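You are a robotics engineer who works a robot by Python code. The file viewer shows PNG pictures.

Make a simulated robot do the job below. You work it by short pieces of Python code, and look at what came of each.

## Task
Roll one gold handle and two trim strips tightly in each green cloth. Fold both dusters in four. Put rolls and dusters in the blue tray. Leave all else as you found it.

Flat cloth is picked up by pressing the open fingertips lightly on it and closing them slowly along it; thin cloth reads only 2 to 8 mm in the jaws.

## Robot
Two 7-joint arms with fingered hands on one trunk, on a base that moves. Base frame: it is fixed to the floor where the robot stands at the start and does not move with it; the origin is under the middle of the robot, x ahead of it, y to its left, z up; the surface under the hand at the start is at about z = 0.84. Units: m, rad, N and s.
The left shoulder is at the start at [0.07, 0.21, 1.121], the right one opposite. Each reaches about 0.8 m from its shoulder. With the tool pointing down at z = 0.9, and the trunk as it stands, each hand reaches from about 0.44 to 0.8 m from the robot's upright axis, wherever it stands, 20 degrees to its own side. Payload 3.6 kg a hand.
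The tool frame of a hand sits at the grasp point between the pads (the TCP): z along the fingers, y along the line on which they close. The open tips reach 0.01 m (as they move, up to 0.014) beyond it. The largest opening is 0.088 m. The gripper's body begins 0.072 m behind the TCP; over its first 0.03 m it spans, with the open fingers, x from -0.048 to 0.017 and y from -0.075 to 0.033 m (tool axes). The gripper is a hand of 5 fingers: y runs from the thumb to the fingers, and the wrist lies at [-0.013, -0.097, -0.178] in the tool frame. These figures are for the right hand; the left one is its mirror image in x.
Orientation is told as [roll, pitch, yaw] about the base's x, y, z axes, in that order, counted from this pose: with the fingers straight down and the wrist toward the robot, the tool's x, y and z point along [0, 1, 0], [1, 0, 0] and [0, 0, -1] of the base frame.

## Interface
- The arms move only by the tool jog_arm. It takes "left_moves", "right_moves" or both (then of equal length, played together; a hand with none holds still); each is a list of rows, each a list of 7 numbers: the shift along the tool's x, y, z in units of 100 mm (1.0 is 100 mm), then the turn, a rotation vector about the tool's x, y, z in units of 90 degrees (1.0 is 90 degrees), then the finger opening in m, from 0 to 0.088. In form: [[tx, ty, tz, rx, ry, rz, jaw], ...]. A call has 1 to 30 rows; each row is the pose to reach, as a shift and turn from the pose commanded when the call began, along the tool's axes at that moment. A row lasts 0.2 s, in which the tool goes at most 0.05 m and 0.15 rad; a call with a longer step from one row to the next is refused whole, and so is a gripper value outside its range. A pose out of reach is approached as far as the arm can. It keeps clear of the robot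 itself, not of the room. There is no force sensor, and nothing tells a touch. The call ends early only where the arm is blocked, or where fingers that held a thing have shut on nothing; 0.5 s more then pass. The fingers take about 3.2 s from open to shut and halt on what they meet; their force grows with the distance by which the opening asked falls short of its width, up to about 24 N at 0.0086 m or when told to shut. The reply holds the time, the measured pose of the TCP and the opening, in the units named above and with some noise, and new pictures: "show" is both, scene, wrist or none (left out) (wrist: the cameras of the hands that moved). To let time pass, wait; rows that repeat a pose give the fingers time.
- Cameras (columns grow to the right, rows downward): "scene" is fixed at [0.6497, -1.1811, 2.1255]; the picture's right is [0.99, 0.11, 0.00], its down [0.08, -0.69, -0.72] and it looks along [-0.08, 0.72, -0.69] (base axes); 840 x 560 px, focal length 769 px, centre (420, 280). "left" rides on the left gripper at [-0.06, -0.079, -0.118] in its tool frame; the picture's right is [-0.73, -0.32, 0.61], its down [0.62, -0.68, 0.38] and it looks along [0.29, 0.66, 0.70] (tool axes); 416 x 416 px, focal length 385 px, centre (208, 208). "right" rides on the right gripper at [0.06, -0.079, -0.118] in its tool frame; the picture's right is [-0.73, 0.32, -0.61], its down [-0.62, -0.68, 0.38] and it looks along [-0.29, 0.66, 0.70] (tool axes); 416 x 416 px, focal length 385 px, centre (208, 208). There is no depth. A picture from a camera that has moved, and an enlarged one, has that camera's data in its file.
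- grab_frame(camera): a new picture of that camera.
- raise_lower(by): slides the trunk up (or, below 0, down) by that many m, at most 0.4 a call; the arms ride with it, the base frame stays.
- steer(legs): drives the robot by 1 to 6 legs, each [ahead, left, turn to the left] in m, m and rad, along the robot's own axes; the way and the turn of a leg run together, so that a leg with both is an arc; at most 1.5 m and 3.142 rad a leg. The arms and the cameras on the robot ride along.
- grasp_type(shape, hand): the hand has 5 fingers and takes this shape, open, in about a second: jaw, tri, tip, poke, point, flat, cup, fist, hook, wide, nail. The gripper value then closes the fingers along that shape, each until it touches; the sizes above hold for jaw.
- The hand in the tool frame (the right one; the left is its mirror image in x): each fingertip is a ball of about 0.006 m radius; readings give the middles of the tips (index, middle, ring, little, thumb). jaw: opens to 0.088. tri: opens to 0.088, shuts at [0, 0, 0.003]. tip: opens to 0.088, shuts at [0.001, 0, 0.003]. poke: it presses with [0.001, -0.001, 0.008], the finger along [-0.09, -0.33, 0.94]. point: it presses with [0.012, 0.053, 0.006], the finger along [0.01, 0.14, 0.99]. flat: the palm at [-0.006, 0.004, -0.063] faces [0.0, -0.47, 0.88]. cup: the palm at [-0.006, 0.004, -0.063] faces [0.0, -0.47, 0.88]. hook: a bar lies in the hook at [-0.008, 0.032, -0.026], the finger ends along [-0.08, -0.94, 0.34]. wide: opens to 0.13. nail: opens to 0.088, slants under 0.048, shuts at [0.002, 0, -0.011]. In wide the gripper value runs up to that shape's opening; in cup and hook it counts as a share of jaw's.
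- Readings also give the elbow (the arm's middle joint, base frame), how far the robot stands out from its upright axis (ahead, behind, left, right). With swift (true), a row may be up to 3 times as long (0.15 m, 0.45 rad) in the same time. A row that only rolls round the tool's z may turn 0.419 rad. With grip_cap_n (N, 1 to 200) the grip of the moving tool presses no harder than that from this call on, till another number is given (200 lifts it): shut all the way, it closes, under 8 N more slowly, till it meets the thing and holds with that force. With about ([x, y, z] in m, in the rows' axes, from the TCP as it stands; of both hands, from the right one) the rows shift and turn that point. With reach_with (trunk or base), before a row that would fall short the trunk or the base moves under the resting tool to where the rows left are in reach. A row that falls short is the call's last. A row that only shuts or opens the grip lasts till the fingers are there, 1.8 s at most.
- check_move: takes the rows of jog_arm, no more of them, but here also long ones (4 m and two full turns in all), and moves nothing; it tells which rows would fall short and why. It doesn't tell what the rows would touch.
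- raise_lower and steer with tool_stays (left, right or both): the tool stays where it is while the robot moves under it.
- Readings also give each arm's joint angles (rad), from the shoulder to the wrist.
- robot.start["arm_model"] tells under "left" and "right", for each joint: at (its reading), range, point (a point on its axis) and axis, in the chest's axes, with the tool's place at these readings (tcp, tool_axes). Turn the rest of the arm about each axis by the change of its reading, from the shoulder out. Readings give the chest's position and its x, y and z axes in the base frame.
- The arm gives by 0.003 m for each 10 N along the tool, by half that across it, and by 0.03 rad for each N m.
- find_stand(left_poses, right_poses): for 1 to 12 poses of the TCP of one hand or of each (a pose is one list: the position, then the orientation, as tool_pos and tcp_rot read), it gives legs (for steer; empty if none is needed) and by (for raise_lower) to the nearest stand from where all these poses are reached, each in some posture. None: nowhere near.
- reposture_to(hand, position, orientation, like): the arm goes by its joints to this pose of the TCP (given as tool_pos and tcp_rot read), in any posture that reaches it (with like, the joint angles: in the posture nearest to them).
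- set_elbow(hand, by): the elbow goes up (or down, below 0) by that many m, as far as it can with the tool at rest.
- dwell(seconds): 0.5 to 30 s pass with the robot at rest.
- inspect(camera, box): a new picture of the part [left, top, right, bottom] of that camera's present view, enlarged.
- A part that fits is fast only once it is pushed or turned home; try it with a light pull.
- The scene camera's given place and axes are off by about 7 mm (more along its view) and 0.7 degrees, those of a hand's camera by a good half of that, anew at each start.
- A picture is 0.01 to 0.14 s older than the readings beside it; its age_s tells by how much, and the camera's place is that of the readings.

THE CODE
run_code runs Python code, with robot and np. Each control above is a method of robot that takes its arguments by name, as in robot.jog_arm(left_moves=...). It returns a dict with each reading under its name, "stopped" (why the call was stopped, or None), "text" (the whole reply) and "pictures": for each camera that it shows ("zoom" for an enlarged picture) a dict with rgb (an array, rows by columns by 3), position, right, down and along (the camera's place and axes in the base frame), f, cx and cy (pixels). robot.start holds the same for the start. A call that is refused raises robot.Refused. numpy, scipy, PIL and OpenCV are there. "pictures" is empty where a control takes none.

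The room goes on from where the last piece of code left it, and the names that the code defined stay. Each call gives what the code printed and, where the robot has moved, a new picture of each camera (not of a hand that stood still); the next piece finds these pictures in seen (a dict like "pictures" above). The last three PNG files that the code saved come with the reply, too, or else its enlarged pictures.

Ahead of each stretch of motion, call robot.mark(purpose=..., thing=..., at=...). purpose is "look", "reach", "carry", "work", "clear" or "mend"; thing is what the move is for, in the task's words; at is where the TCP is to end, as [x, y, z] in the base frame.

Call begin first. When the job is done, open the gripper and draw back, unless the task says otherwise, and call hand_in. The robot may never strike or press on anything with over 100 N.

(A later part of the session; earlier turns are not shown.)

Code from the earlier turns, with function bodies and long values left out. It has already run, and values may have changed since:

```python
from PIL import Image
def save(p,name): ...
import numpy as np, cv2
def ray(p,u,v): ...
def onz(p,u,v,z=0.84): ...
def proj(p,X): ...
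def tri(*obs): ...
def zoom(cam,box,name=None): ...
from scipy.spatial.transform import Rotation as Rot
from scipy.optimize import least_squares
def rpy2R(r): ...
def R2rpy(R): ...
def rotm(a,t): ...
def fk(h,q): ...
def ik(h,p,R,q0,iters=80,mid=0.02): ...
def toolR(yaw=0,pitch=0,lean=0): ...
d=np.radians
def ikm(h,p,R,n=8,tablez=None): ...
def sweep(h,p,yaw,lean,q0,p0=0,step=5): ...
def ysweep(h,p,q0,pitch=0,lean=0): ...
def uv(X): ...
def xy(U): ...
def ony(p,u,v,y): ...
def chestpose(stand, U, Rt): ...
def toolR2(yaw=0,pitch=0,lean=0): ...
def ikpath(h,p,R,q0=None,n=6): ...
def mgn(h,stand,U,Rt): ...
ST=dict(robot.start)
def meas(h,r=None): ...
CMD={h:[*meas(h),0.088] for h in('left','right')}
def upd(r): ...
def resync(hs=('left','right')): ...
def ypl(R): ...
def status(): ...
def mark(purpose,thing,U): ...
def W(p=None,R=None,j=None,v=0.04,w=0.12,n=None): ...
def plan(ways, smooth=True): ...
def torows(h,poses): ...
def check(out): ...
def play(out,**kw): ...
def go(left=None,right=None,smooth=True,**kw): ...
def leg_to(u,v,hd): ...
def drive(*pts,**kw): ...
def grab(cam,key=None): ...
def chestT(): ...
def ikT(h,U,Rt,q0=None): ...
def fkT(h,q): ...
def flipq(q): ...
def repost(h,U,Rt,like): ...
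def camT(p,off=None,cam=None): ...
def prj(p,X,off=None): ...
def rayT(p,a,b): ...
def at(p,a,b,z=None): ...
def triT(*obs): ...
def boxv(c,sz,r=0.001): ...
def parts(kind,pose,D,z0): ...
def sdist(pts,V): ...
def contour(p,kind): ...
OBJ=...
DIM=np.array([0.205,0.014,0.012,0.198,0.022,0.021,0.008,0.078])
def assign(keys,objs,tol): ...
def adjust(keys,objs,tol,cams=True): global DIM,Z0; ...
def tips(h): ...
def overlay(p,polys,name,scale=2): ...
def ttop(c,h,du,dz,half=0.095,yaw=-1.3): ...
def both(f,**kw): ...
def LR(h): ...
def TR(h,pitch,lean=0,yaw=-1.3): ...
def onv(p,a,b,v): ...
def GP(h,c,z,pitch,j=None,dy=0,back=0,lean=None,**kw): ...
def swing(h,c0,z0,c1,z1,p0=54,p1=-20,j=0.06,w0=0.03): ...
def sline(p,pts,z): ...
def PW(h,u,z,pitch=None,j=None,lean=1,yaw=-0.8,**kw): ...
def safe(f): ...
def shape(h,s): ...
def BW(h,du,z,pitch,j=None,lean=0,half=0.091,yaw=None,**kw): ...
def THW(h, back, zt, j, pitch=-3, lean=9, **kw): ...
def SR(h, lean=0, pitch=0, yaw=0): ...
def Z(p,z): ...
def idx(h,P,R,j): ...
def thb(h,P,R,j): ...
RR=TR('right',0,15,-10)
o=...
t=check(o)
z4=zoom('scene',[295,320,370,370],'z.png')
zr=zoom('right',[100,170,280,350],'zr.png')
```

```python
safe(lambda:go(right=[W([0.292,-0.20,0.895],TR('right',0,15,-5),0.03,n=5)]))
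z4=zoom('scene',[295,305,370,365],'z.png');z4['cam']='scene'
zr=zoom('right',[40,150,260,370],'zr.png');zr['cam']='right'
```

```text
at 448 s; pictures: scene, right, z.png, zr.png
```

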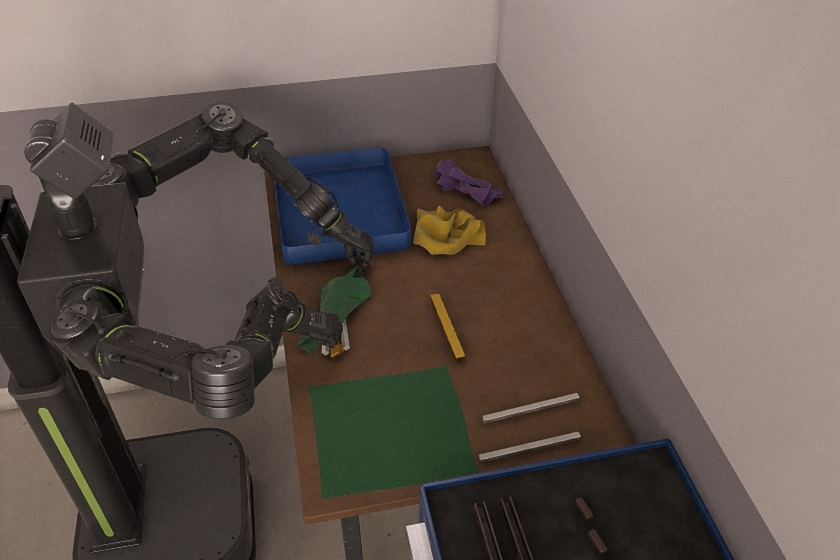

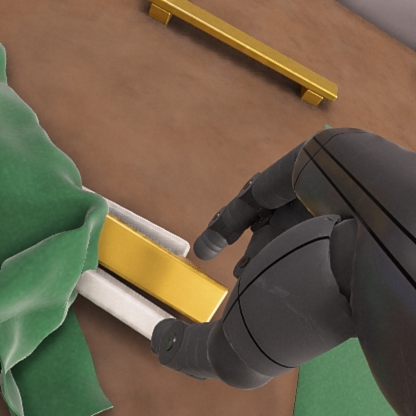

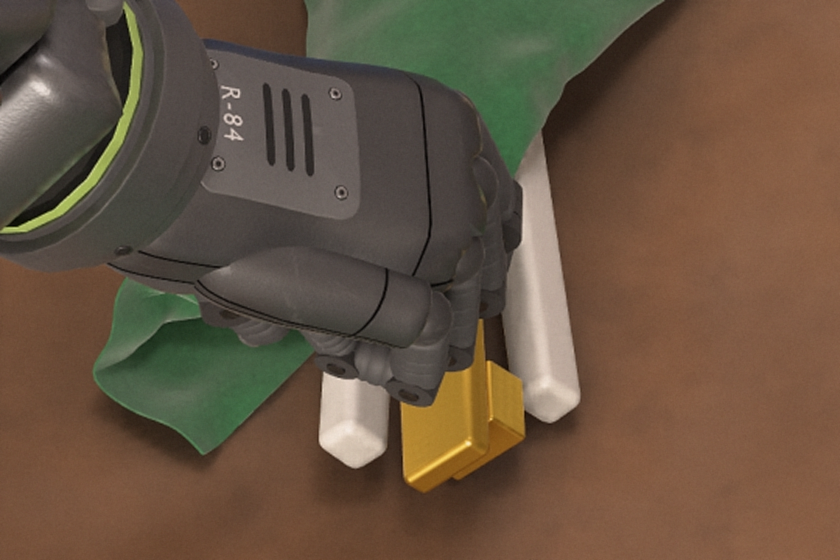

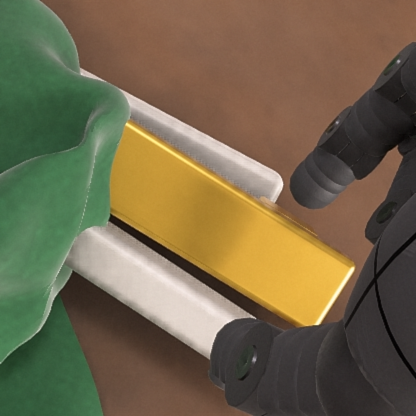

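```python
print('handle front top',triT((zr,353,268),(z4,480,432)))
print('handle rear top',triT((zr,317,324),(z4,405,478)))
print('foot',triT((zr,262,197),(z4,521,378)),triT((zr,317,235),(z4,524,415)))
print('free strip',triT((zr,281,180),(z4,578,398)),triT((zr,281,180),(z4,550,380)))
# rear strip: long edge seen by both
o1,d1=rayT(zr,70,266);o2,d2=rayT(zr,205,355);n=np.cross(d1,d2)
for c in[(320,440),(323,375),(353,467),(352,425),(388,440)]:
    o,dd=rayT(z4,*c);t=n@(o1-o)/(n@dd);print(c,(o+t*dd).round(4))
o1,d1=rayT(zr,105,226);o2,d2=rayT(zr,250,316);n=np.cross(d1,d2)
for c in[(352,425),(388,440)]:
    o,dd=rayT(z4,*c);t=n@(o1-o)/(n@dd);print('front edge',c,(o+t*dd).round(4))
```

```text
handle front top (array([ 0.3114, -0.2231,  0.8677]), [0.0014, 0.0014])
handle rear top (array([ 0.2955, -0.222 ,  0.8569]), [0.0016, 0.0016])
foot (array([ 0.3252, -0.1971,  0.8557]), [0.0001, 0.0001]) (array([ 0.3219, -0.2135,  0.8593]), [0.0023, 0.0023])
free strip (array([ 0.3375, -0.2014,  0.8499]), [0.0003, 0.0003]) (array([ 0.3318, -0.2003,  0.8571]), [0.0002, 0.0002])
(320, 440) [ 0.2761 -0.2082  0.8582]
(323, 375) [ 0.2794 -0.1887  0.8586]
(353, 467) [ 0.2831 -0.2045  0.8425]
(352, 425) [ 0.2845 -0.1928  0.844 ]
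(388, 440) [ 0.2929 -0.1844  0.8269]
front edge (352, 425) [ 0.2837 -0.2159  0.8703]
front edge (388, 440) [ 0.2918 -0.2093  0.8554]
at 448 s; pictures: none, as the robot has not moved
```

```python
mark('mend','trim strip',[0.286,-0.186,0.858])
RR=TR('right',-32,12,-10);C=np.array([0.2877,-0.186,0.8555])-0.003*RR[:,2]
o=plan({'right':[W(C-0.025*RR[:,2],RR,0.021),W(C,None,0.021,n=4),W(j=0.0,n=1),W(n=2)]},smooth=False)
t=check(o);print(t[:300])
if 'every row' in t and safe(lambda:play(o,grip_cap_n=200)):
    status()
    zr0=zoom('right',[60,170,260,370],'zr0.png')
    ax=np.array([-np.sin(d(14)),-np.cos(d(14)),0])
    if 0.006<ST['right_grip_width']<0.017:
        p0=CMD['right'][0].copy()
        safe(lambda:go(right=[W(p0+ax*0.025,None,n=6)],smooth=False));status()
zr=zoom('right',[60,170,260,370],'zr.png');zr['cam']='right'
```

```text
right hand would fall short: row 5, 6, 7, 8, 9, 10, 11, 12 (row 5: joint 3, 6 at its end (1 is at the shoulder); short by 0.008 m and 0.122 rad; another posture of the arm reaches the last pose; with reach_with the robot looks for a place from which the rows are in reach)
right fingertips at the las
at 448 s; pictures: scene, zr.png
```

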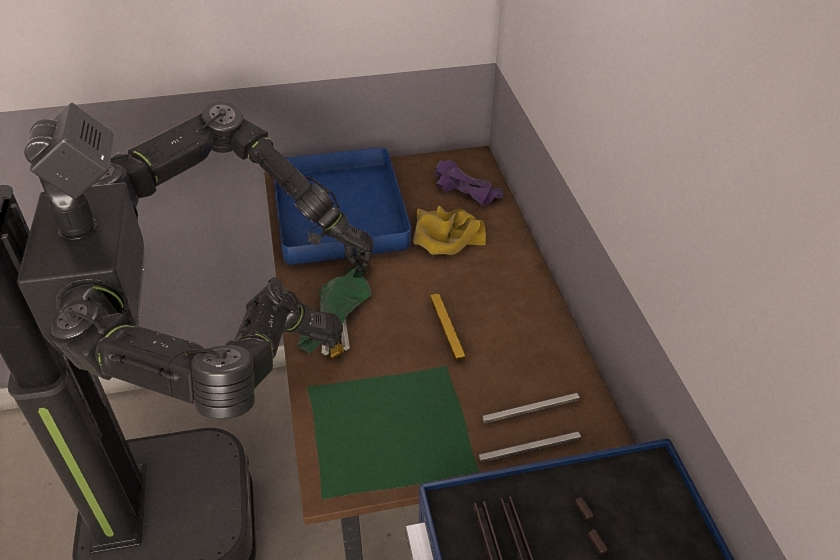

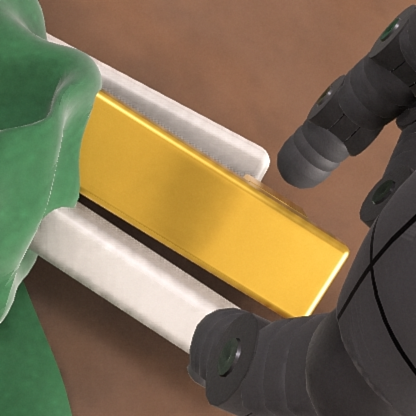

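```python
for pit,lean,yaw in[(-30,25,-10),(-30,32,-10),(-25,25,-10),(-25,15,-10),(-30,20,0),(-20,20,-10)]:
    RR=TR('right',pit,lean,yaw);C=np.array([0.2877,-0.186,0.8555])-0.003*RR[:,2]
    o=plan({'right':[W(C-0.025*RR[:,2],RR,0.021),W(C,None,0.021,n=2),W(C+[-0.01,-0.05,0],None,0.021,n=2)]},smooth=False)
    print(pit,lean,yaw,check(o)[:150].split('\n')[0])
```

```text
-30 25 -10 every row is in reach
-30 32 -10 every row is in reach
-25 25 -10 every row is in reach
-25 15 -10 every row is in reach
-30 20 0 every row is in reach
-20 20 -10 every row is in reach
at 448 s; pictures: scene
```

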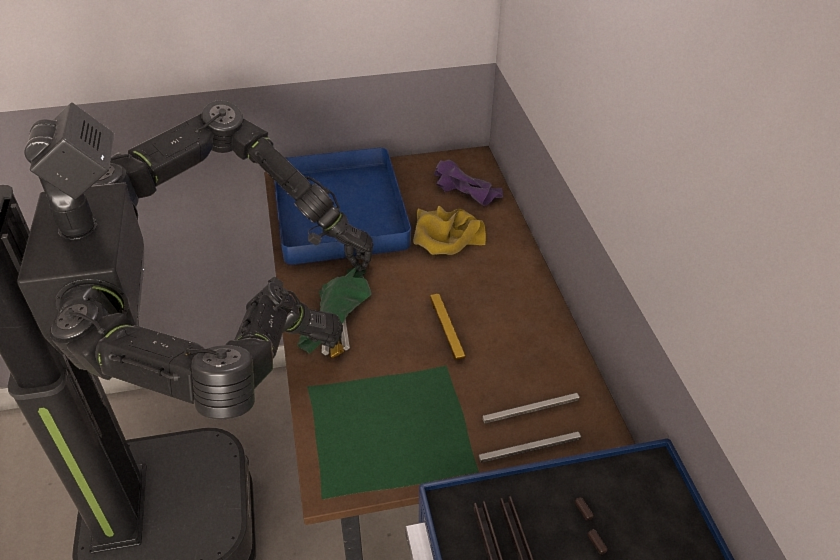

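```python
RR=TR('right',-28,22,-10);C=np.array([0.2877,-0.186,0.8555])-0.003*RR[:,2];print(RR[:,1].round(3))
o=plan({'right':[W(C-0.025*RR[:,2],RR,0.021),W(C,None,0.021,n=4),W(j=0.0,n=1),W(n=2)]},smooth=False)
t=check(o);print(t[:100])
if 'every row' in t and safe(lambda:play(o,grip_cap_n=200)):
    status()
    zr0=zoom('right',[60,170,260,370],'zr0.png')
    ax=np.array([-np.sin(d(14)),-np.cos(d(14)),0])
    if 0.006<ST['right_grip_width']<0.017:
        p0=CMD['right'][0].copy()
        safe(lambda:go(right=[W(p0+ax*0.025,None,n=6)],smooth=False));status()
zr=zoom('right',[60,170,260,370],'zr.png');zr['cam']='right'
```

```text
[ 0.87  -0.153  0.469]
every row is in reach
right fingertips at the last pose, as now bent (base frame): [[0.351, -0.082, 
t 452.2 stopped None stand [-0.188 -0.104] -1.1 chest z 1.1242
  left [0.4034 0.0368 0.8577] [-15.2  -1.2  -5.1] w 0.0037 err mm [ 0.4 -0.2 -0.3] 0.3 q [ 1.67  0.77 -1.99  1.7   1.05 -0.69  1.03] elb [0.13 0.29 1.14]
  right [ 0.286  -0.1878  0.8581] [ -9.9 -28.1  22. ] w 0.0081 err mm [-0.2 -1.   0.1] 0.1 q [ 1.39  0.73 -2.05  2.28 -0.18 -1.39  2.23] elb [ 0.11 -0.51  1.07]
t 454.1 stopped None stand [-0.188 -0.104] -1.1 chest z 1.1244
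  left [0.4032 0.0364 0.8576] [-15.2  -1.2  -5.1] w 0.0037 err mm [ 0.2 -0.6 -0.4] 0.3 q [ 1.67  0.77 -1.99  1.7   1.04 -0.69  1.04] elb [0.13 0.29 1.14]
  right [ 0.2801 -0.2119  0.8581] [ -9.9 -28.   22. ] w 0.0077 err mm [-0.  -0.8  0.1] 0.1 q [ 1.34  0.84 -2.02  2.32 -0.23 -1.33  2.19] elb [ 0.08 -0.53  1.06]
at 454 s; pictures: scene, right, zr0.png, zr.png
```

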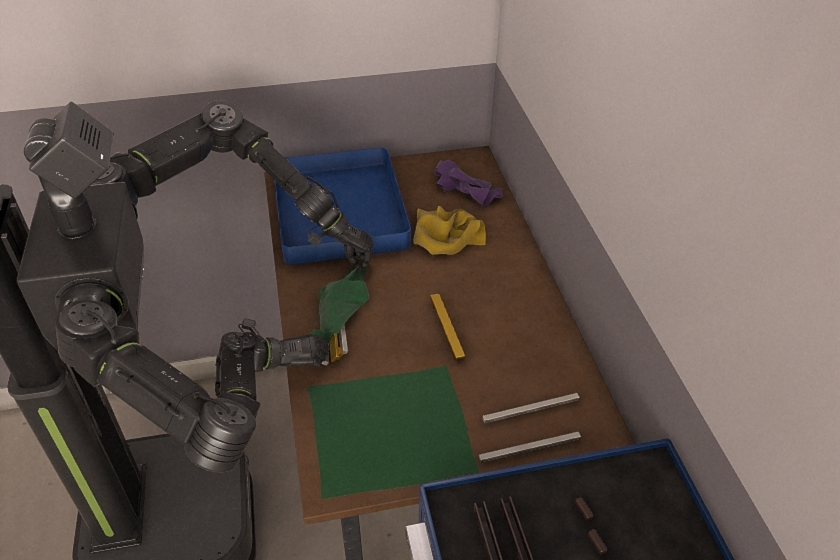

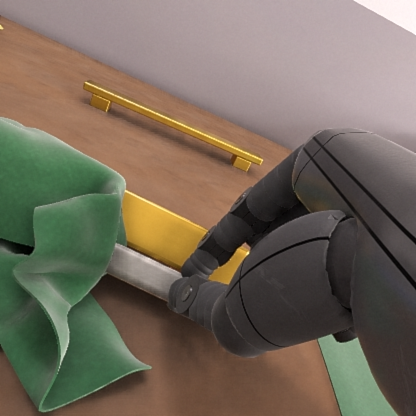

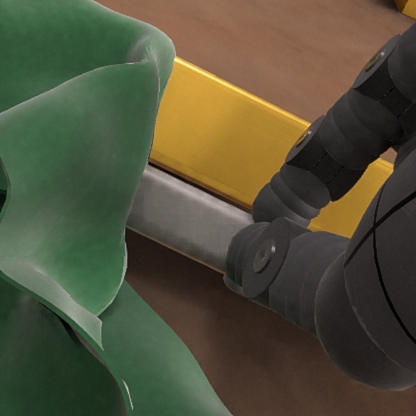

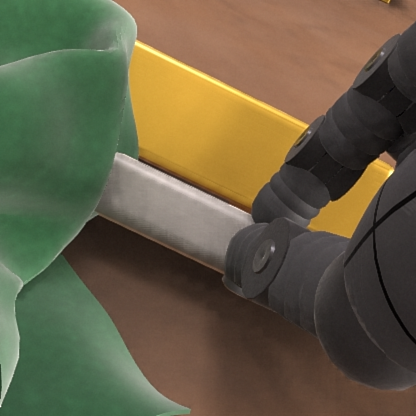

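```python
o=plan({'right':[W([0.274,-0.29,0.862],TR('right',-12,20,-8),None,v=0.01)]},smooth=False)
t=check(o);print(t[:100])
if 'every row' in t: safe(lambda:play(o));status()
z3=zoom('scene',[285,255,435,378],'z.png');z3['cam']='scene'
```

```text
every row is in reach
right fingertips at the last pose, as now bent (base frame): [[0.358, -0.186, 
t 458.6 stopped None stand [-0.188 -0.104] -1.1 chest z 1.1245
  left [0.4024 0.0335 0.8581] [-15.2  -1.3  -5.2] w 0.0028 err mm [-0.6 -3.5  0.1] 0.4 q [ 1.66  0.76 -1.99  1.7   1.04 -0.69  1.04] elb [0.13 0.29 1.14]
  right [ 0.275  -0.289   0.8622] [ -7.6 -12.1  20.1] w 0.0077 err mm [1.  1.  0.2] 0.4 q [ 1.56  1.15 -2.05  2.33  0.21 -0.92  1.96] elb [ 0.02 -0.59  1.11]
at 459 s; pictures: scene, right, left, z.png
```

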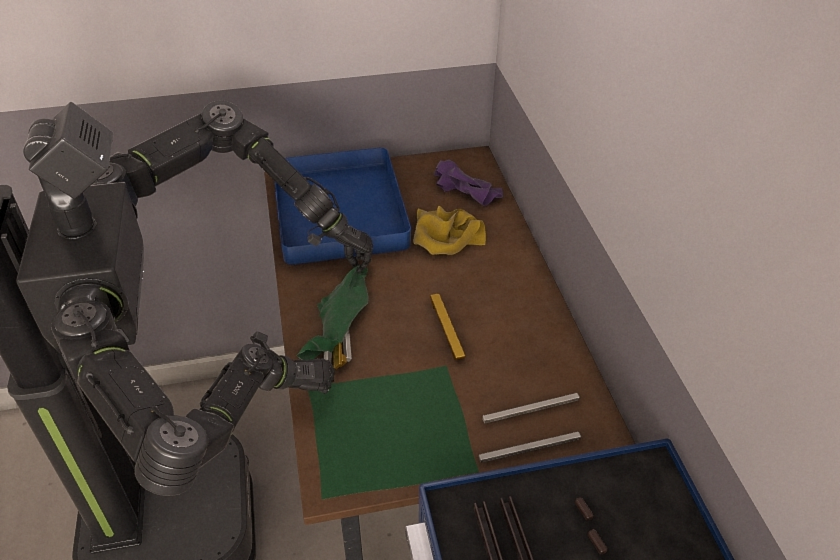

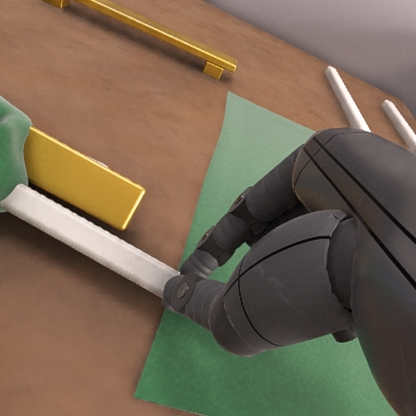

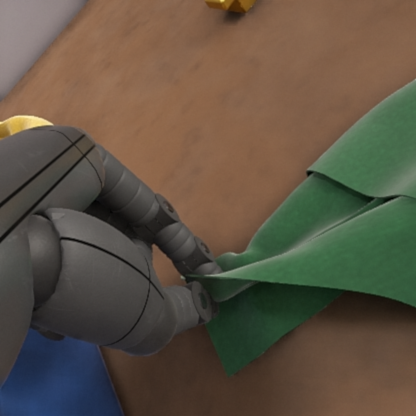

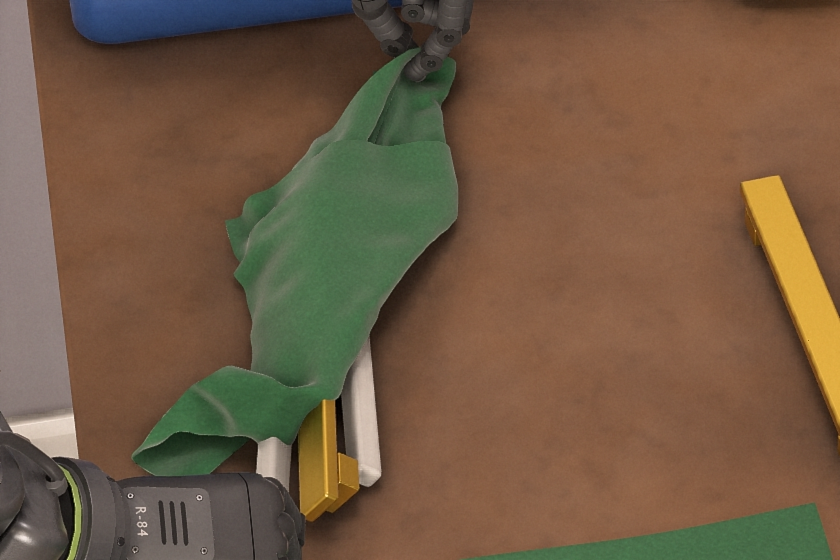

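```python
o=plan({'right':[W([0.266,-0.35,0.862],TR('right',-4,18,-8),None,v=0.008)]},smooth=False)
t=check(o);print(t[:100])
if 'every row' in t: safe(lambda:play(o));status()
z3=zoom('scene',[275,255,455,405],'z.png');z3['cam']='scene'
```

```text
every row is in reach
right fingertips at the last pose, as now bent (base frame): [[0.37, -0.246, 0
t 462.9 stopped None stand [-0.188 -0.104] -1.1 chest z 1.127
  left [0.4024 0.0332 0.8582] [-15.2  -1.2  -5.2] w 0.0025 err mm [-0.6 -3.8  0.2] 0.3 q [ 1.66  0.76 -1.99  1.7   1.04 -0.69  1.05] elb [0.13 0.29 1.14]
  right [ 0.2672 -0.3495  0.8618] [-7.6 -4.  18.2] w 0.0074 err mm [ 1.2  0.5 -0.2] 0.5 q [ 1.69  1.32 -2.11  2.27  0.56 -0.76  1.63] elb [-0.03 -0.61  1.12]
at 463 s; pictures: scene, right, z.png
```

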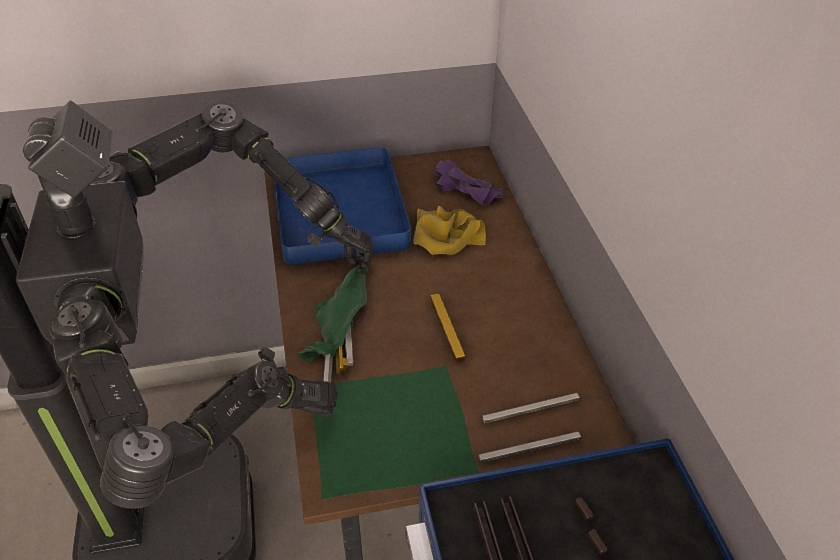

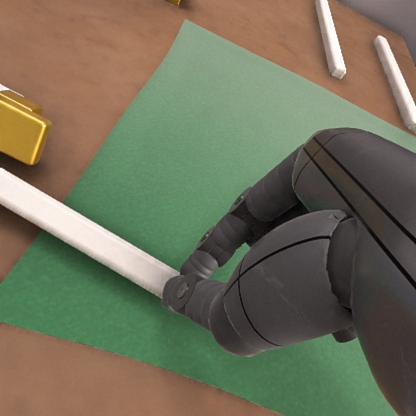

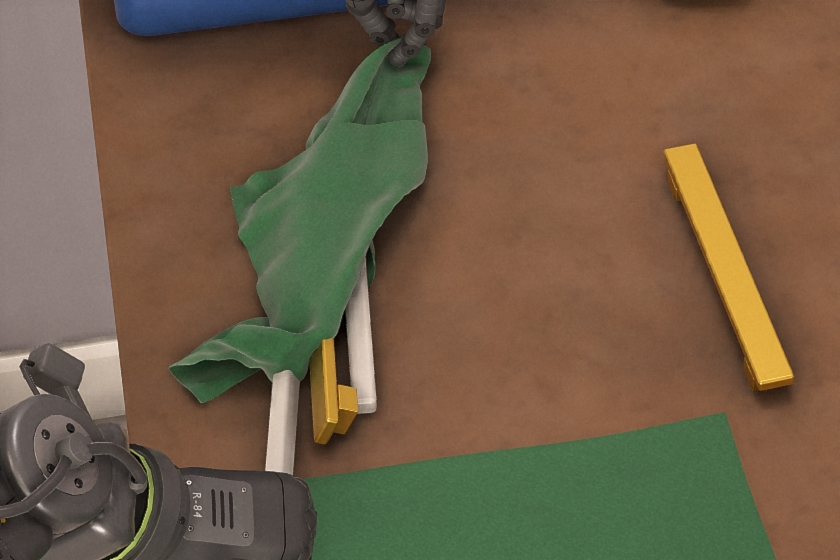

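```python
o=plan({'right':[W([0.262,-0.425,0.860],TR('right',0,15,-5),None,v=0.008)]},smooth=False)
t=check(o);print(t[:100])
if 'every row' in t: safe(lambda:play(o));status()
z3=zoom('scene',[270,255,480,455],'z.png');z3['cam']='scene'
```

```text
every row is in reach
right fingertips at the last pose, as now bent (base frame): [[0.39, -0.317, 0
t 468.3 stopped None stand [-0.188 -0.104] -1.1 chest z 1.1269
  left [0.4035 0.0359 0.8581] [-15.2  -1.2  -5. ] w 0.0022 err mm [ 0.5 -1.1  0.1] 0.3 q [ 1.66  0.76 -2.    1.7   1.04 -0.69  1.04] elb [0.13 0.29 1.14]
  right [ 0.2632 -0.4265  0.86  ] [-5.  -0.2 15. ] w 0.0084 err mm [ 1.2 -1.5  0. ] 0.2 q [ 1.77  1.48 -2.12  2.13  0.96 -0.66  1.09] elb [-0.08 -0.62  1.12]
at 468 s; pictures: scene, right, z.png
```

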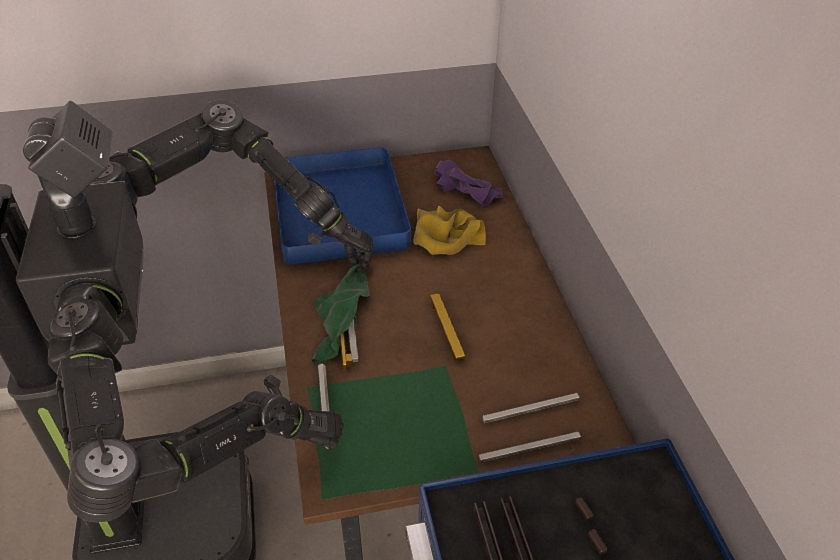

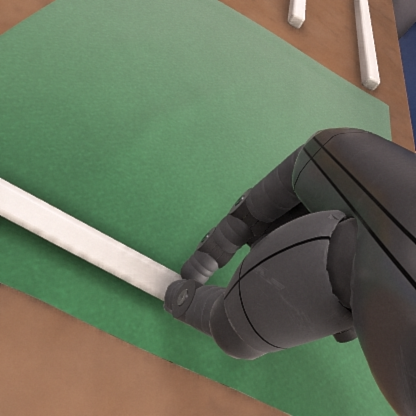

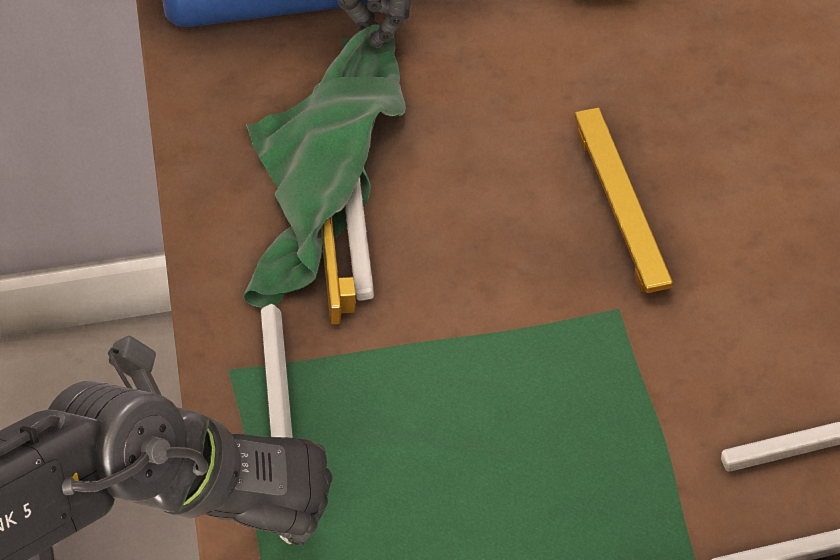

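```python
print(DIM);print(OBJ)
z4=zoom('scene',[295,355,385,455],'z.png');z4['cam']='scene'
rp=grab('right');Image.fromarray(cv2.resize(rp['rgb'],None,fx=2,fy=2,interpolation=cv2.INTER_CUBIC)).save('r.png')
```

```text
[0.2104 0.0143 0.0104 0.2006 0.022  0.0198 0.0087 0.0806]
{'s1': ('s', array([ 0.731 , -0.2727, -0.0283])), 's2': ('s', array([ 0.7262, -0.3134, -0.0355])), 's3': ('s', array([ 0.6808, -0.4403,  0.0659])), 's4': ('s', array([ 0.6482, -0.5307,  0.0428])), 'h1': ('h', array([ 0.704 , -0.0011, -0.1424])), 'h2': ('h', array([ 0.5642, -0.1862,  1.6219]))}
at 471 s; pictures: z.png, r.png
```

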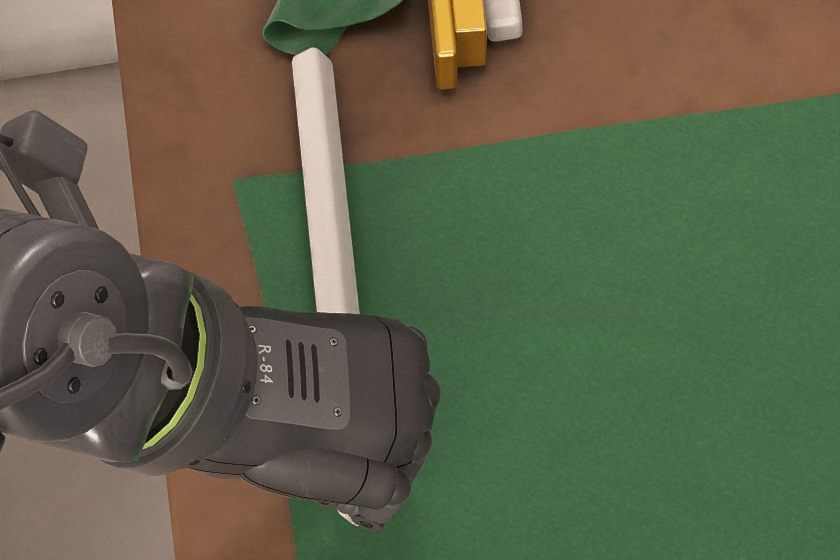

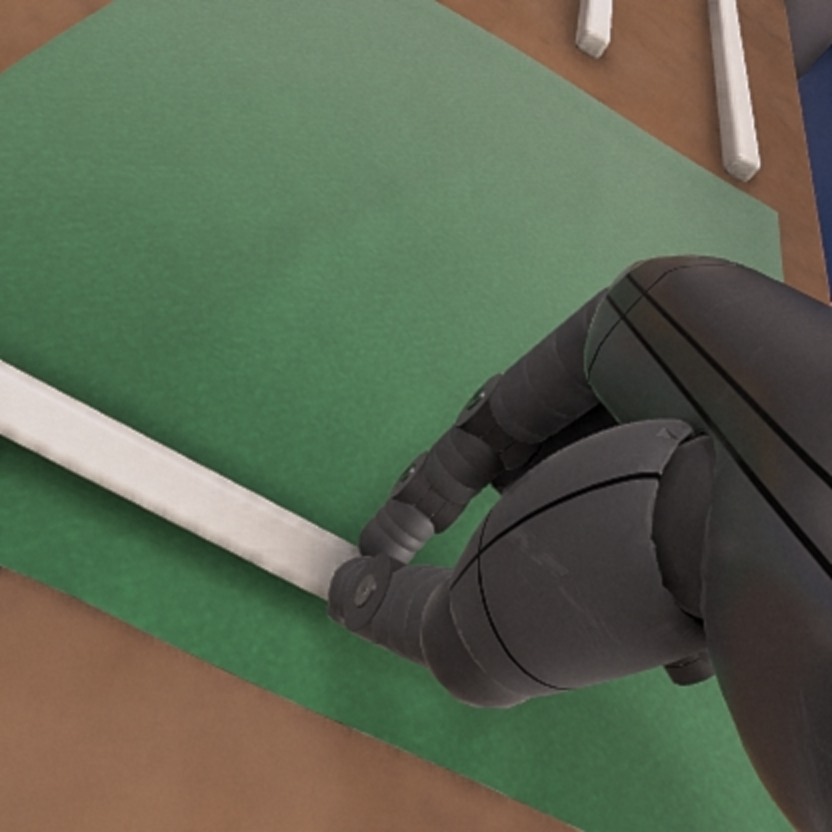

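```python
def fit6(obs,size,c0,rv0,prior=None):
    V0=boxv([0,0,0],size,0.0012)
    def res(x):
        V=V0@Rot.from_rotvec(x[3:]).as_matrix().T+x[:3]
        r=np.concatenate([sdist(np.array(Q,float),prj(p,V))*w for p,Q,w in obs])
        return r if prior is None else np.r_[r,prior(x)]
    s=least_squares(res,np.r_[c0,rv0],x_scale=[0.001]*3+[0.02]*3);return s.x,np.round(s.fun,1),V0@Rot.from_rotvec(s.x[3:]).as_matrix().T+s.x[:3]
obs=[(z4,[(292.5,62),(304,185),(316,310),(333,62),(346,185),(358.5,312),(312,48),(301,53),(324,53),(338,512),(352,524)],0.5),(rp,np.array([(2,359),(180,453),(356,545),(2,435),(165,517),(325,596)])/2,1)]
for roll in(-70,-45,-20,20,45):
    x,r,V=fit6(obs,[0.0104,0.2104,0.0143],[0.267,-0.345,0.853],[0,d(roll),0])
    Rm=Rot.from_rotvec(x[3:]).as_matrix();print(roll,x[:3].round(4),'axis',Rm[:,1].round(3),'14mm dir',Rm[:,2].round(2),'rms',np.sqrt((r**2).mean()).round(2),'zmin',V[:,2].min().round(4))
```

```text
-70 [ 0.2638 -0.3456  0.8536] axis [ 0.055  0.998 -0.011] 14mm dir [-0.38  0.03  0.93] rms 0.69 zmin 0.8444
-45 [ 0.2642 -0.3468  0.8537] axis [0.048 0.999 0.003] 14mm dir [-0.6   0.03  0.8 ] rms 0.5 zmin 0.8453
-20 [ 0.2638 -0.3456  0.8536] axis [ 0.055  0.998 -0.011] 14mm dir [-0.38  0.03  0.93] rms 0.69 zmin 0.8444
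20 [ 0.2638 -0.3456  0.8536] axis [ 0.055  0.998 -0.011] 14mm dir [-0.38  0.03  0.93] rms 0.69 zmin 0.8444
45 [ 0.2646 -0.3453  0.8522] axis [0.037 0.999 0.004] 14mm dir [ 0.85 -0.03  0.52] rms 2.16 zmin 0.8442
at 471 s; pictures: none, as the robot has not moved
```

```python
p,R=meas('right');cS=np.array([0.2640,-0.346,0.8537])
Q=rotm([0,0,1],d(1.9))@rotm([0,1,0],d(-15))
Rn=Q@R;tgt=np.array([0.446,-0.4225,0.8510]);pn=tgt+Q@(p-cS);print(pn,ypl(Rn))
mark('carry','trim strip',pn)
o=plan({'right':[W([0.29,-0.45,0.875],None,v=0.02),W(pn+[-0.02,0.003,0.018],Rn,v=0.03),W(pn+[0,0,0.004],None,v=0.012)]})
t=check(o);print(t[:100])
if 'every row' in t: safe(lambda:play(o));status()
z4=zoom('scene',[370,360,470,480],'z.png');z4['cam']='scene'
rp=grab('right');Image.fromarray(cv2.resize(rp['rgb'],None,fx=2,fy=2,interpolation=cv2.INTER_CUBIC)).save('r.png')
```

```text
[ 0.4462 -0.5031  0.8569] [ -3.3 -15.2  16.3]
every row is in reach
right fingertips at the last pose, as now bent (base frame): [[0.589, -0.331, 
t 473.4 stopped None stand [-0.188 -0.104] -1.1 chest z 1.1238
  left [0.4035 0.0358 0.8582] [-15.2  -1.2  -5. ] w 0.0022 err mm [ 0.5 -1.2  0.2] 0.3 q [ 1.67  0.77 -1.99  1.7   1.05 -0.69  1.04] elb [0.13 0.29 1.14]
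  right [ 0.4471 -0.5032  0.8607] [ -3.  -15.1  16.5] w 0.0047 err mm [ 0.9 -0.1 -0.2] 0.3 q [ 1.57  1.09 -1.99  1.32  1.83 -0.22  0.17] elb [ 0.03 -0.58  1.11]
at 473 s; pictures: scene, right, z.png, r.png
```

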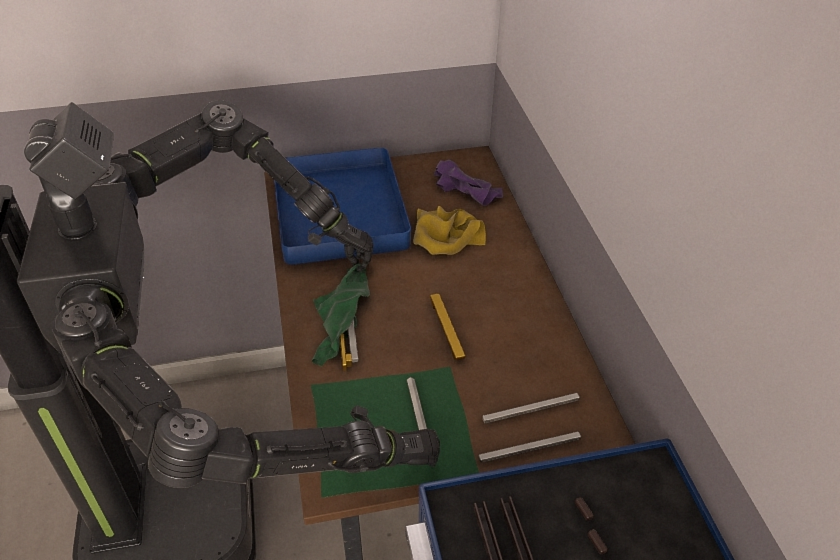

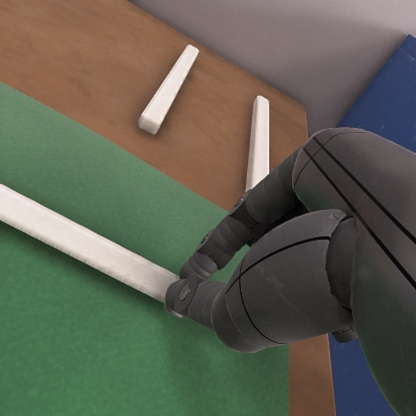

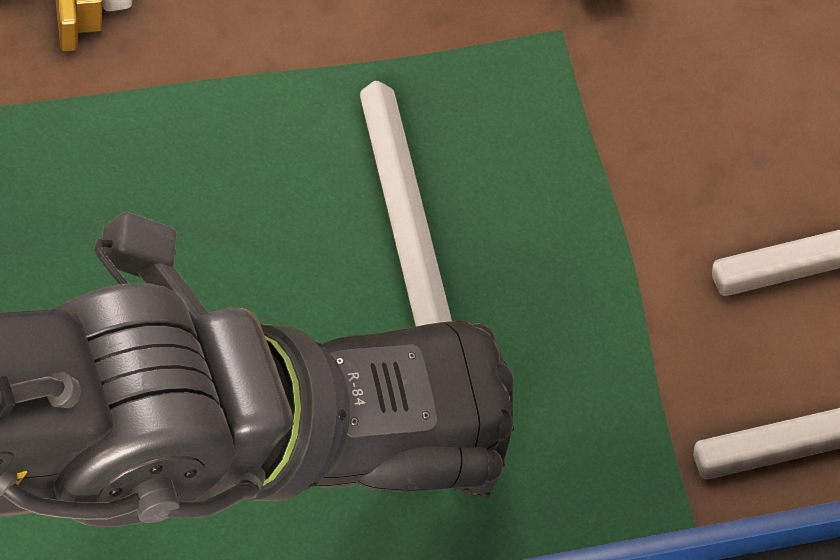

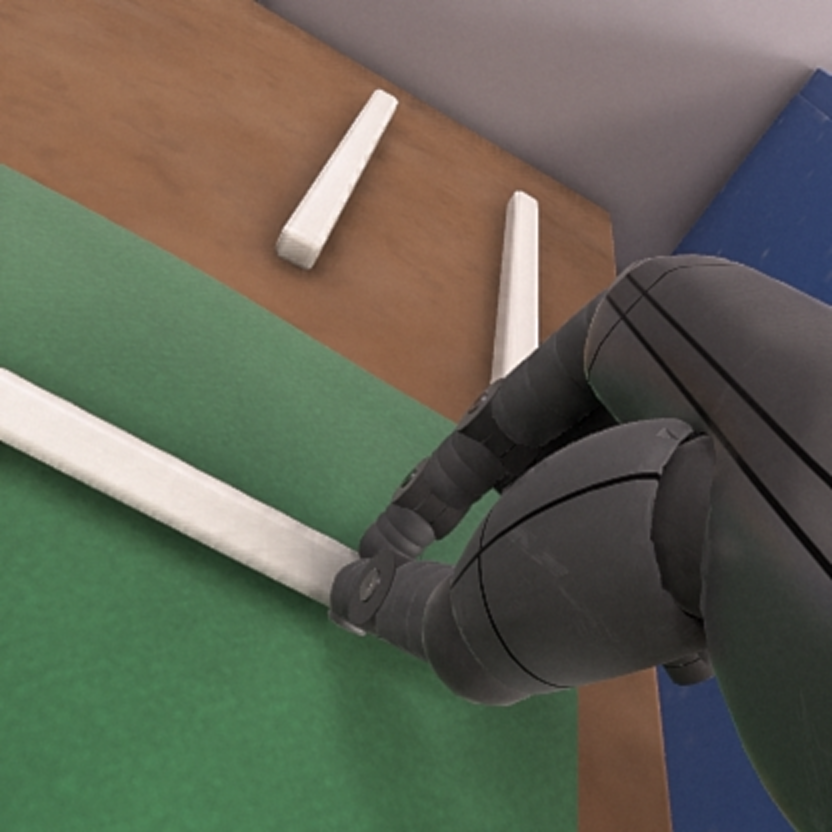

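```python
p0=CMD['right'][0].copy()
safe(lambda:go(right=[W(p0+[0,0,-0.003],n=1),W(j=0.026,n=1)],smooth=False,grip_cap_n=16))
mark('clear','trim strip',[0.33,-0.27,0.90])
o=plan({'right':[W(p0+[-0.005,0.005,0.035],None,0.028),W([0.335,-0.275,0.90],TR('right',0,15,0),0.03)]})
t=check(o);print(t[:100])
if 'every row' in t: safe(lambda:play(o));status()
z4=zoom('scene',[300,355,490,505],'z.png');z4['cam']='scene'
z3=zoom('scene',[285,255,435,378],'z3.png');z3['cam']='scene'
```

```text
every row is in reach
right fingertips at the last pose, as now bent (base frame): [[0.423, -0.148, 
t 478.4 stopped None stand [-0.188 -0.104] -1.1 chest z 1.1242
  left [0.4035 0.0363 0.858 ] [-15.2  -1.2  -5.1] w 0.0022 err mm [ 0.5 -0.7  0. ] 0.3 q [ 1.67  0.77 -1.99  1.7   1.05 -0.69  1.04] elb [0.13 0.29 1.14]
  right [ 0.3358 -0.2758  0.9001] [ 0.2  0.  14.9] w 0.0288 err mm [ 0.8 -0.8  0.1] 0.2 q [ 1.75  0.97 -1.97  2.03  0.96 -0.82  1.41] elb [ 0.06 -0.56  1.15]
at 479 s; pictures: scene, right, z.png, z3.png
```

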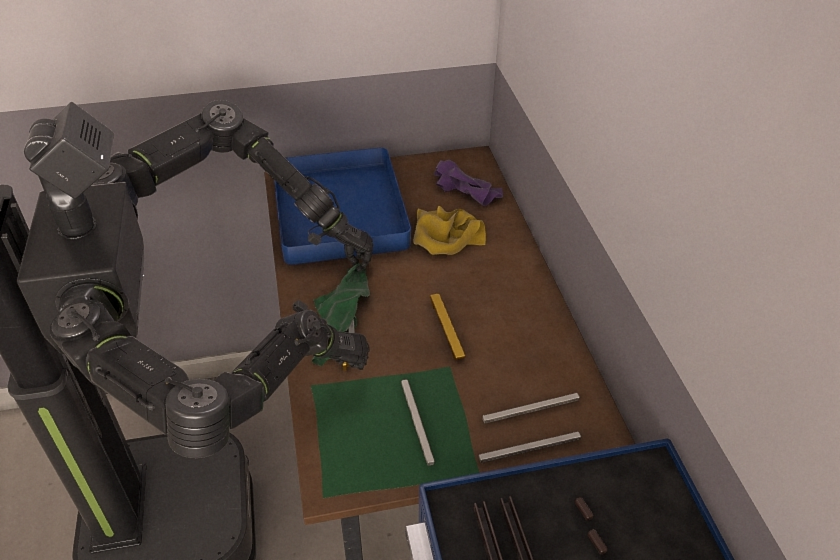

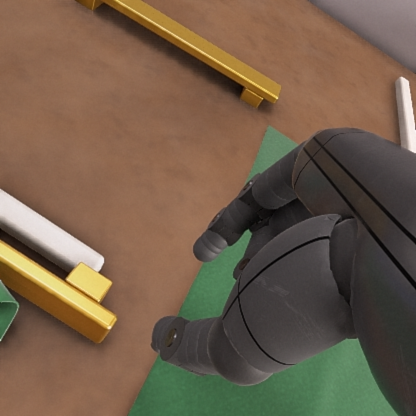

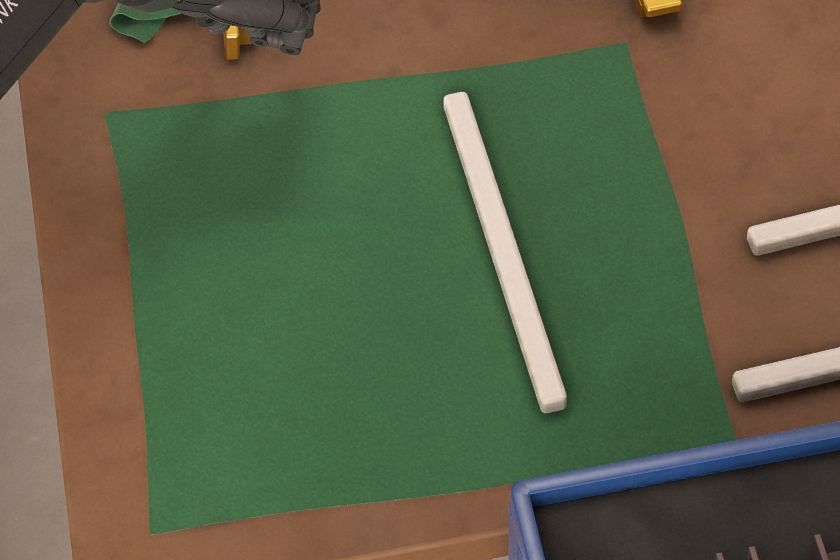

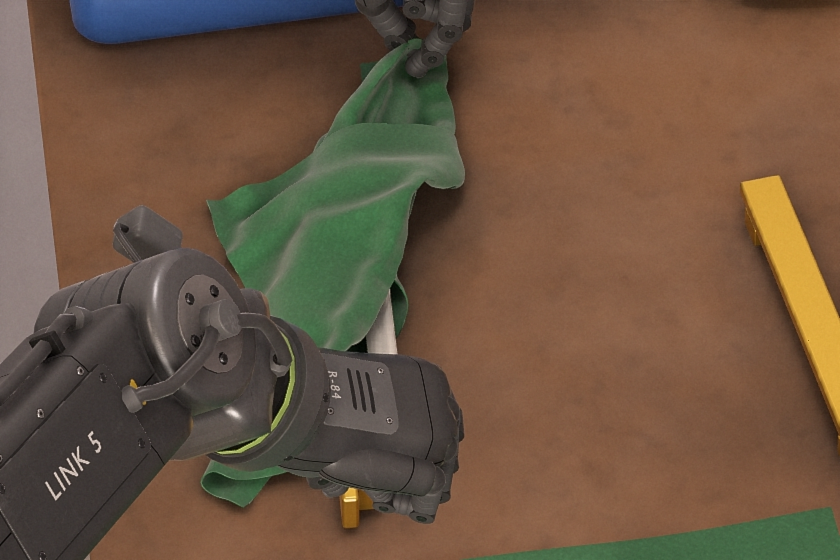

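```python
print('stripA',at(z4,456,99,0.8519).round(4),at(z4,553,399,0.8519).round(4))
print('clothA',[at(z4,*c,0.841).round(3) for c in[(106,114),(128,240),(150,534),(627,43),(680,215),(733,435)]])
zr=zoom('right',[0,180,180,360],'zr.png');zr['cam']='right'
rp=grab('right')
print('bar end top',at(rp,116,317,0.861).round(4),at(rp,107,329,0.861).round(4),'bar far',at(rp,0,240,0.861).round(4))
print('foot top',[at(rp,*c,0.861).round(4) for c in[(82,263),(112,282),(100,300),(68,280)]])
print('strip end',at(rp,104,260,0.8494).round(4),at(rp,0,188,0.8494).round(4))
print(triT((rp,116,317),(z3,359,503)))
```

```text
stripA [ 0.4374 -0.3221  0.8519] [ 0.4464 -0.5261  0.8519]
clothA [array([ 0.242, -0.281,  0.841]), array([ 0.244, -0.371,  0.841]), array([ 0.232, -0.552,  0.841]), array([ 0.545, -0.294,  0.841]), array([ 0.543, -0.42 ,  0.841]), array([ 0.534, -0.56 ,  0.841])]
bar end top [ 0.3239 -0.2568  0.861 ] [ 0.3175 -0.2559  0.861 ] bar far [ 0.3291 -0.1965  0.861 ]
foot top [array([ 0.3383, -0.2311,  0.861 ]), array([ 0.3373, -0.2473,  0.861 ]), array([ 0.3272, -0.2469,  0.861 ]), array([ 0.3281, -0.2303,  0.861 ])]
strip end [ 0.3511 -0.2379  0.8494] [ 0.3575 -0.1752  0.8494]
(array([ 0.3241, -0.2571,  0.8586]), [0.0008, 0.0008])
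at 480 s; pictures: zr.png
```

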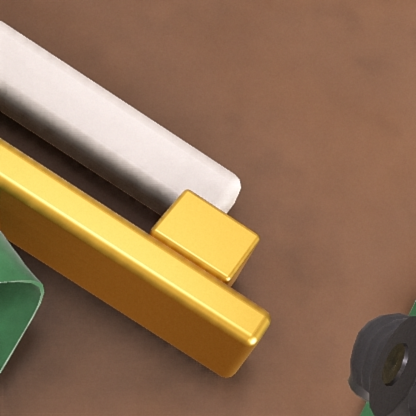

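```python
mark('mend','gold handle',[0.3275,-0.2425,0.857])
RR=TR('right',0,12,-5)
o=plan({'right':[W([0.3275,-0.248,0.878],RR,0.034),W([0.3275,-0.242,0.857],None,0.034,n=3),W(j=0.0,n=1),W(n=1)]},smooth=False)
t=check(o);print(t[:100])
if 'every row' in t and safe(lambda:play(o,grip_cap_n=20)):
    status()
    mark('mend','green cloth',[0.40,0.04,0.96])
    safe(lambda:go(left=[W([0.40,0.037,0.96],None,v=0.015)],smooth=False));status()
z3=zoom('scene',[285,215,445,378],'z3.png');z3['cam']='scene'
```

```text
every row is in reach
right fingertips at the last pose, as now bent (base frame): [[0.407, -0.121, 
t 482.7 stopped None stand [-0.188 -0.104] -1.1 chest z 1.1248
  left [0.4035 0.0364 0.858 ] [-15.2  -1.2  -5.1] w 0.0022 err mm [ 0.5 -0.6  0. ] 0.3 q [ 1.67  0.77 -1.99  1.7   1.04 -0.69  1.04] elb [0.13 0.29 1.14]
  right [ 0.3279 -0.2419  0.8569] [-4.5  0.1 11.9] w 0.0139 err mm [ 0.4  0.1 -0.1] 0.5 q [ 1.65  0.82 -1.99  2.03  0.75 -0.96  1.69] elb [ 0.1  -0.53  1.13]
t 484.9 stopped None stand [-0.188 -0.104] -1.1 chest z 1.1255
  left [0.4005 0.0361 0.96  ] [-15.2  -1.3  -5. ] w 0.0022 err mm [ 0.5 -0.9  0. ] 0.4 q [ 1.86  0.81 -1.92  1.77  1.29 -0.85  0.9 ] elb [0.11 0.3  1.18]
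  right [ 0.328  -0.2419  0.8568] [-4.6  0.1 11.9] w 0.0139 err mm [ 0.5  0.1 -0.2] 0.4 q [ 1.65  0.82 -1.99  2.03  0.75 -0.96  1.69] elb [ 0.1  -0.53  1.13]
at 485 s; pictures: scene, right, left, z3.png
```

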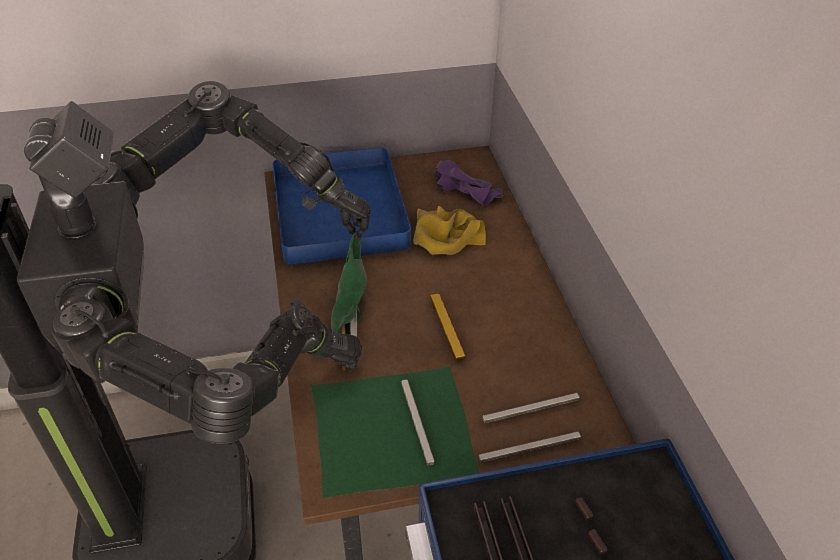

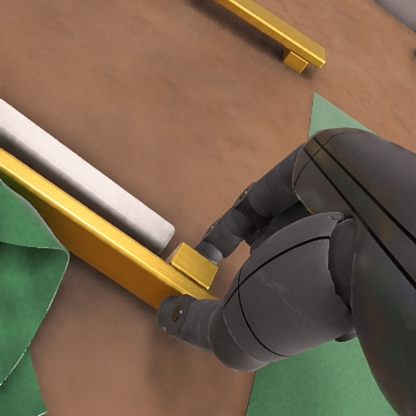

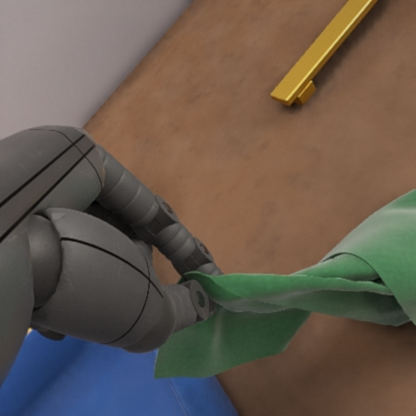

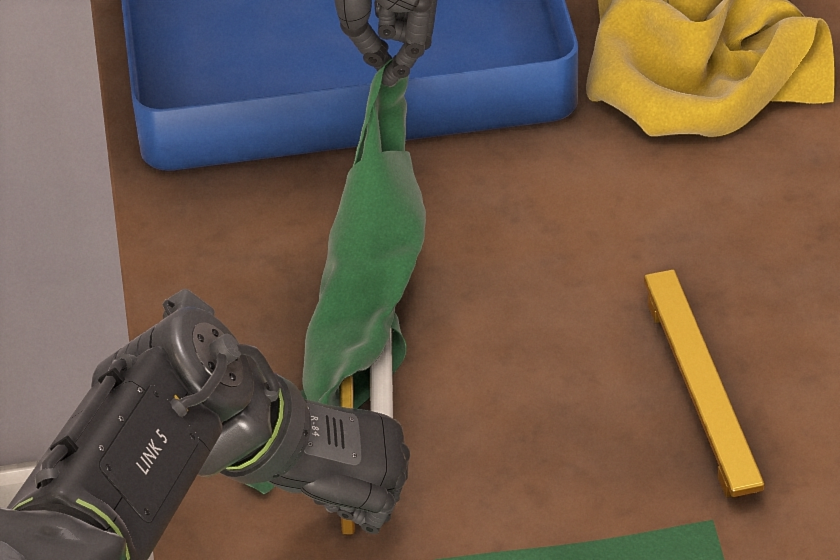

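```python
safe(lambda:go(left=[W([0.39,0.01,1.06],TR('left',-8,8,-10),v=0.015)],smooth=False));status()
z3=zoom('scene',[275,190,455,378],'z3.png');z3['cam']='scene'
```

```text
t 489.0 stopped None stand [-0.188 -0.104] -1.1 chest z 1.1245
  left [0.3901 0.0093 1.0596] [-10.   -8.2  -8. ] w 0.0019 err mm [ 0.1 -0.7 -0.4] 0.2 q [ 2.01  0.81 -1.84  1.86  1.28 -0.97  1.09] elb [0.1  0.3  1.22]
  right [ 0.3282 -0.2417  0.8595] [-4.6  0.  12.1] w 0.0139 err mm [0.7 0.3 2.5] 0.4 q [ 1.66  0.82 -1.98  2.03  0.76 -0.96  1.69] elb [ 0.1  -0.53  1.13]
at 489 s; pictures: scene, left, z3.png
```

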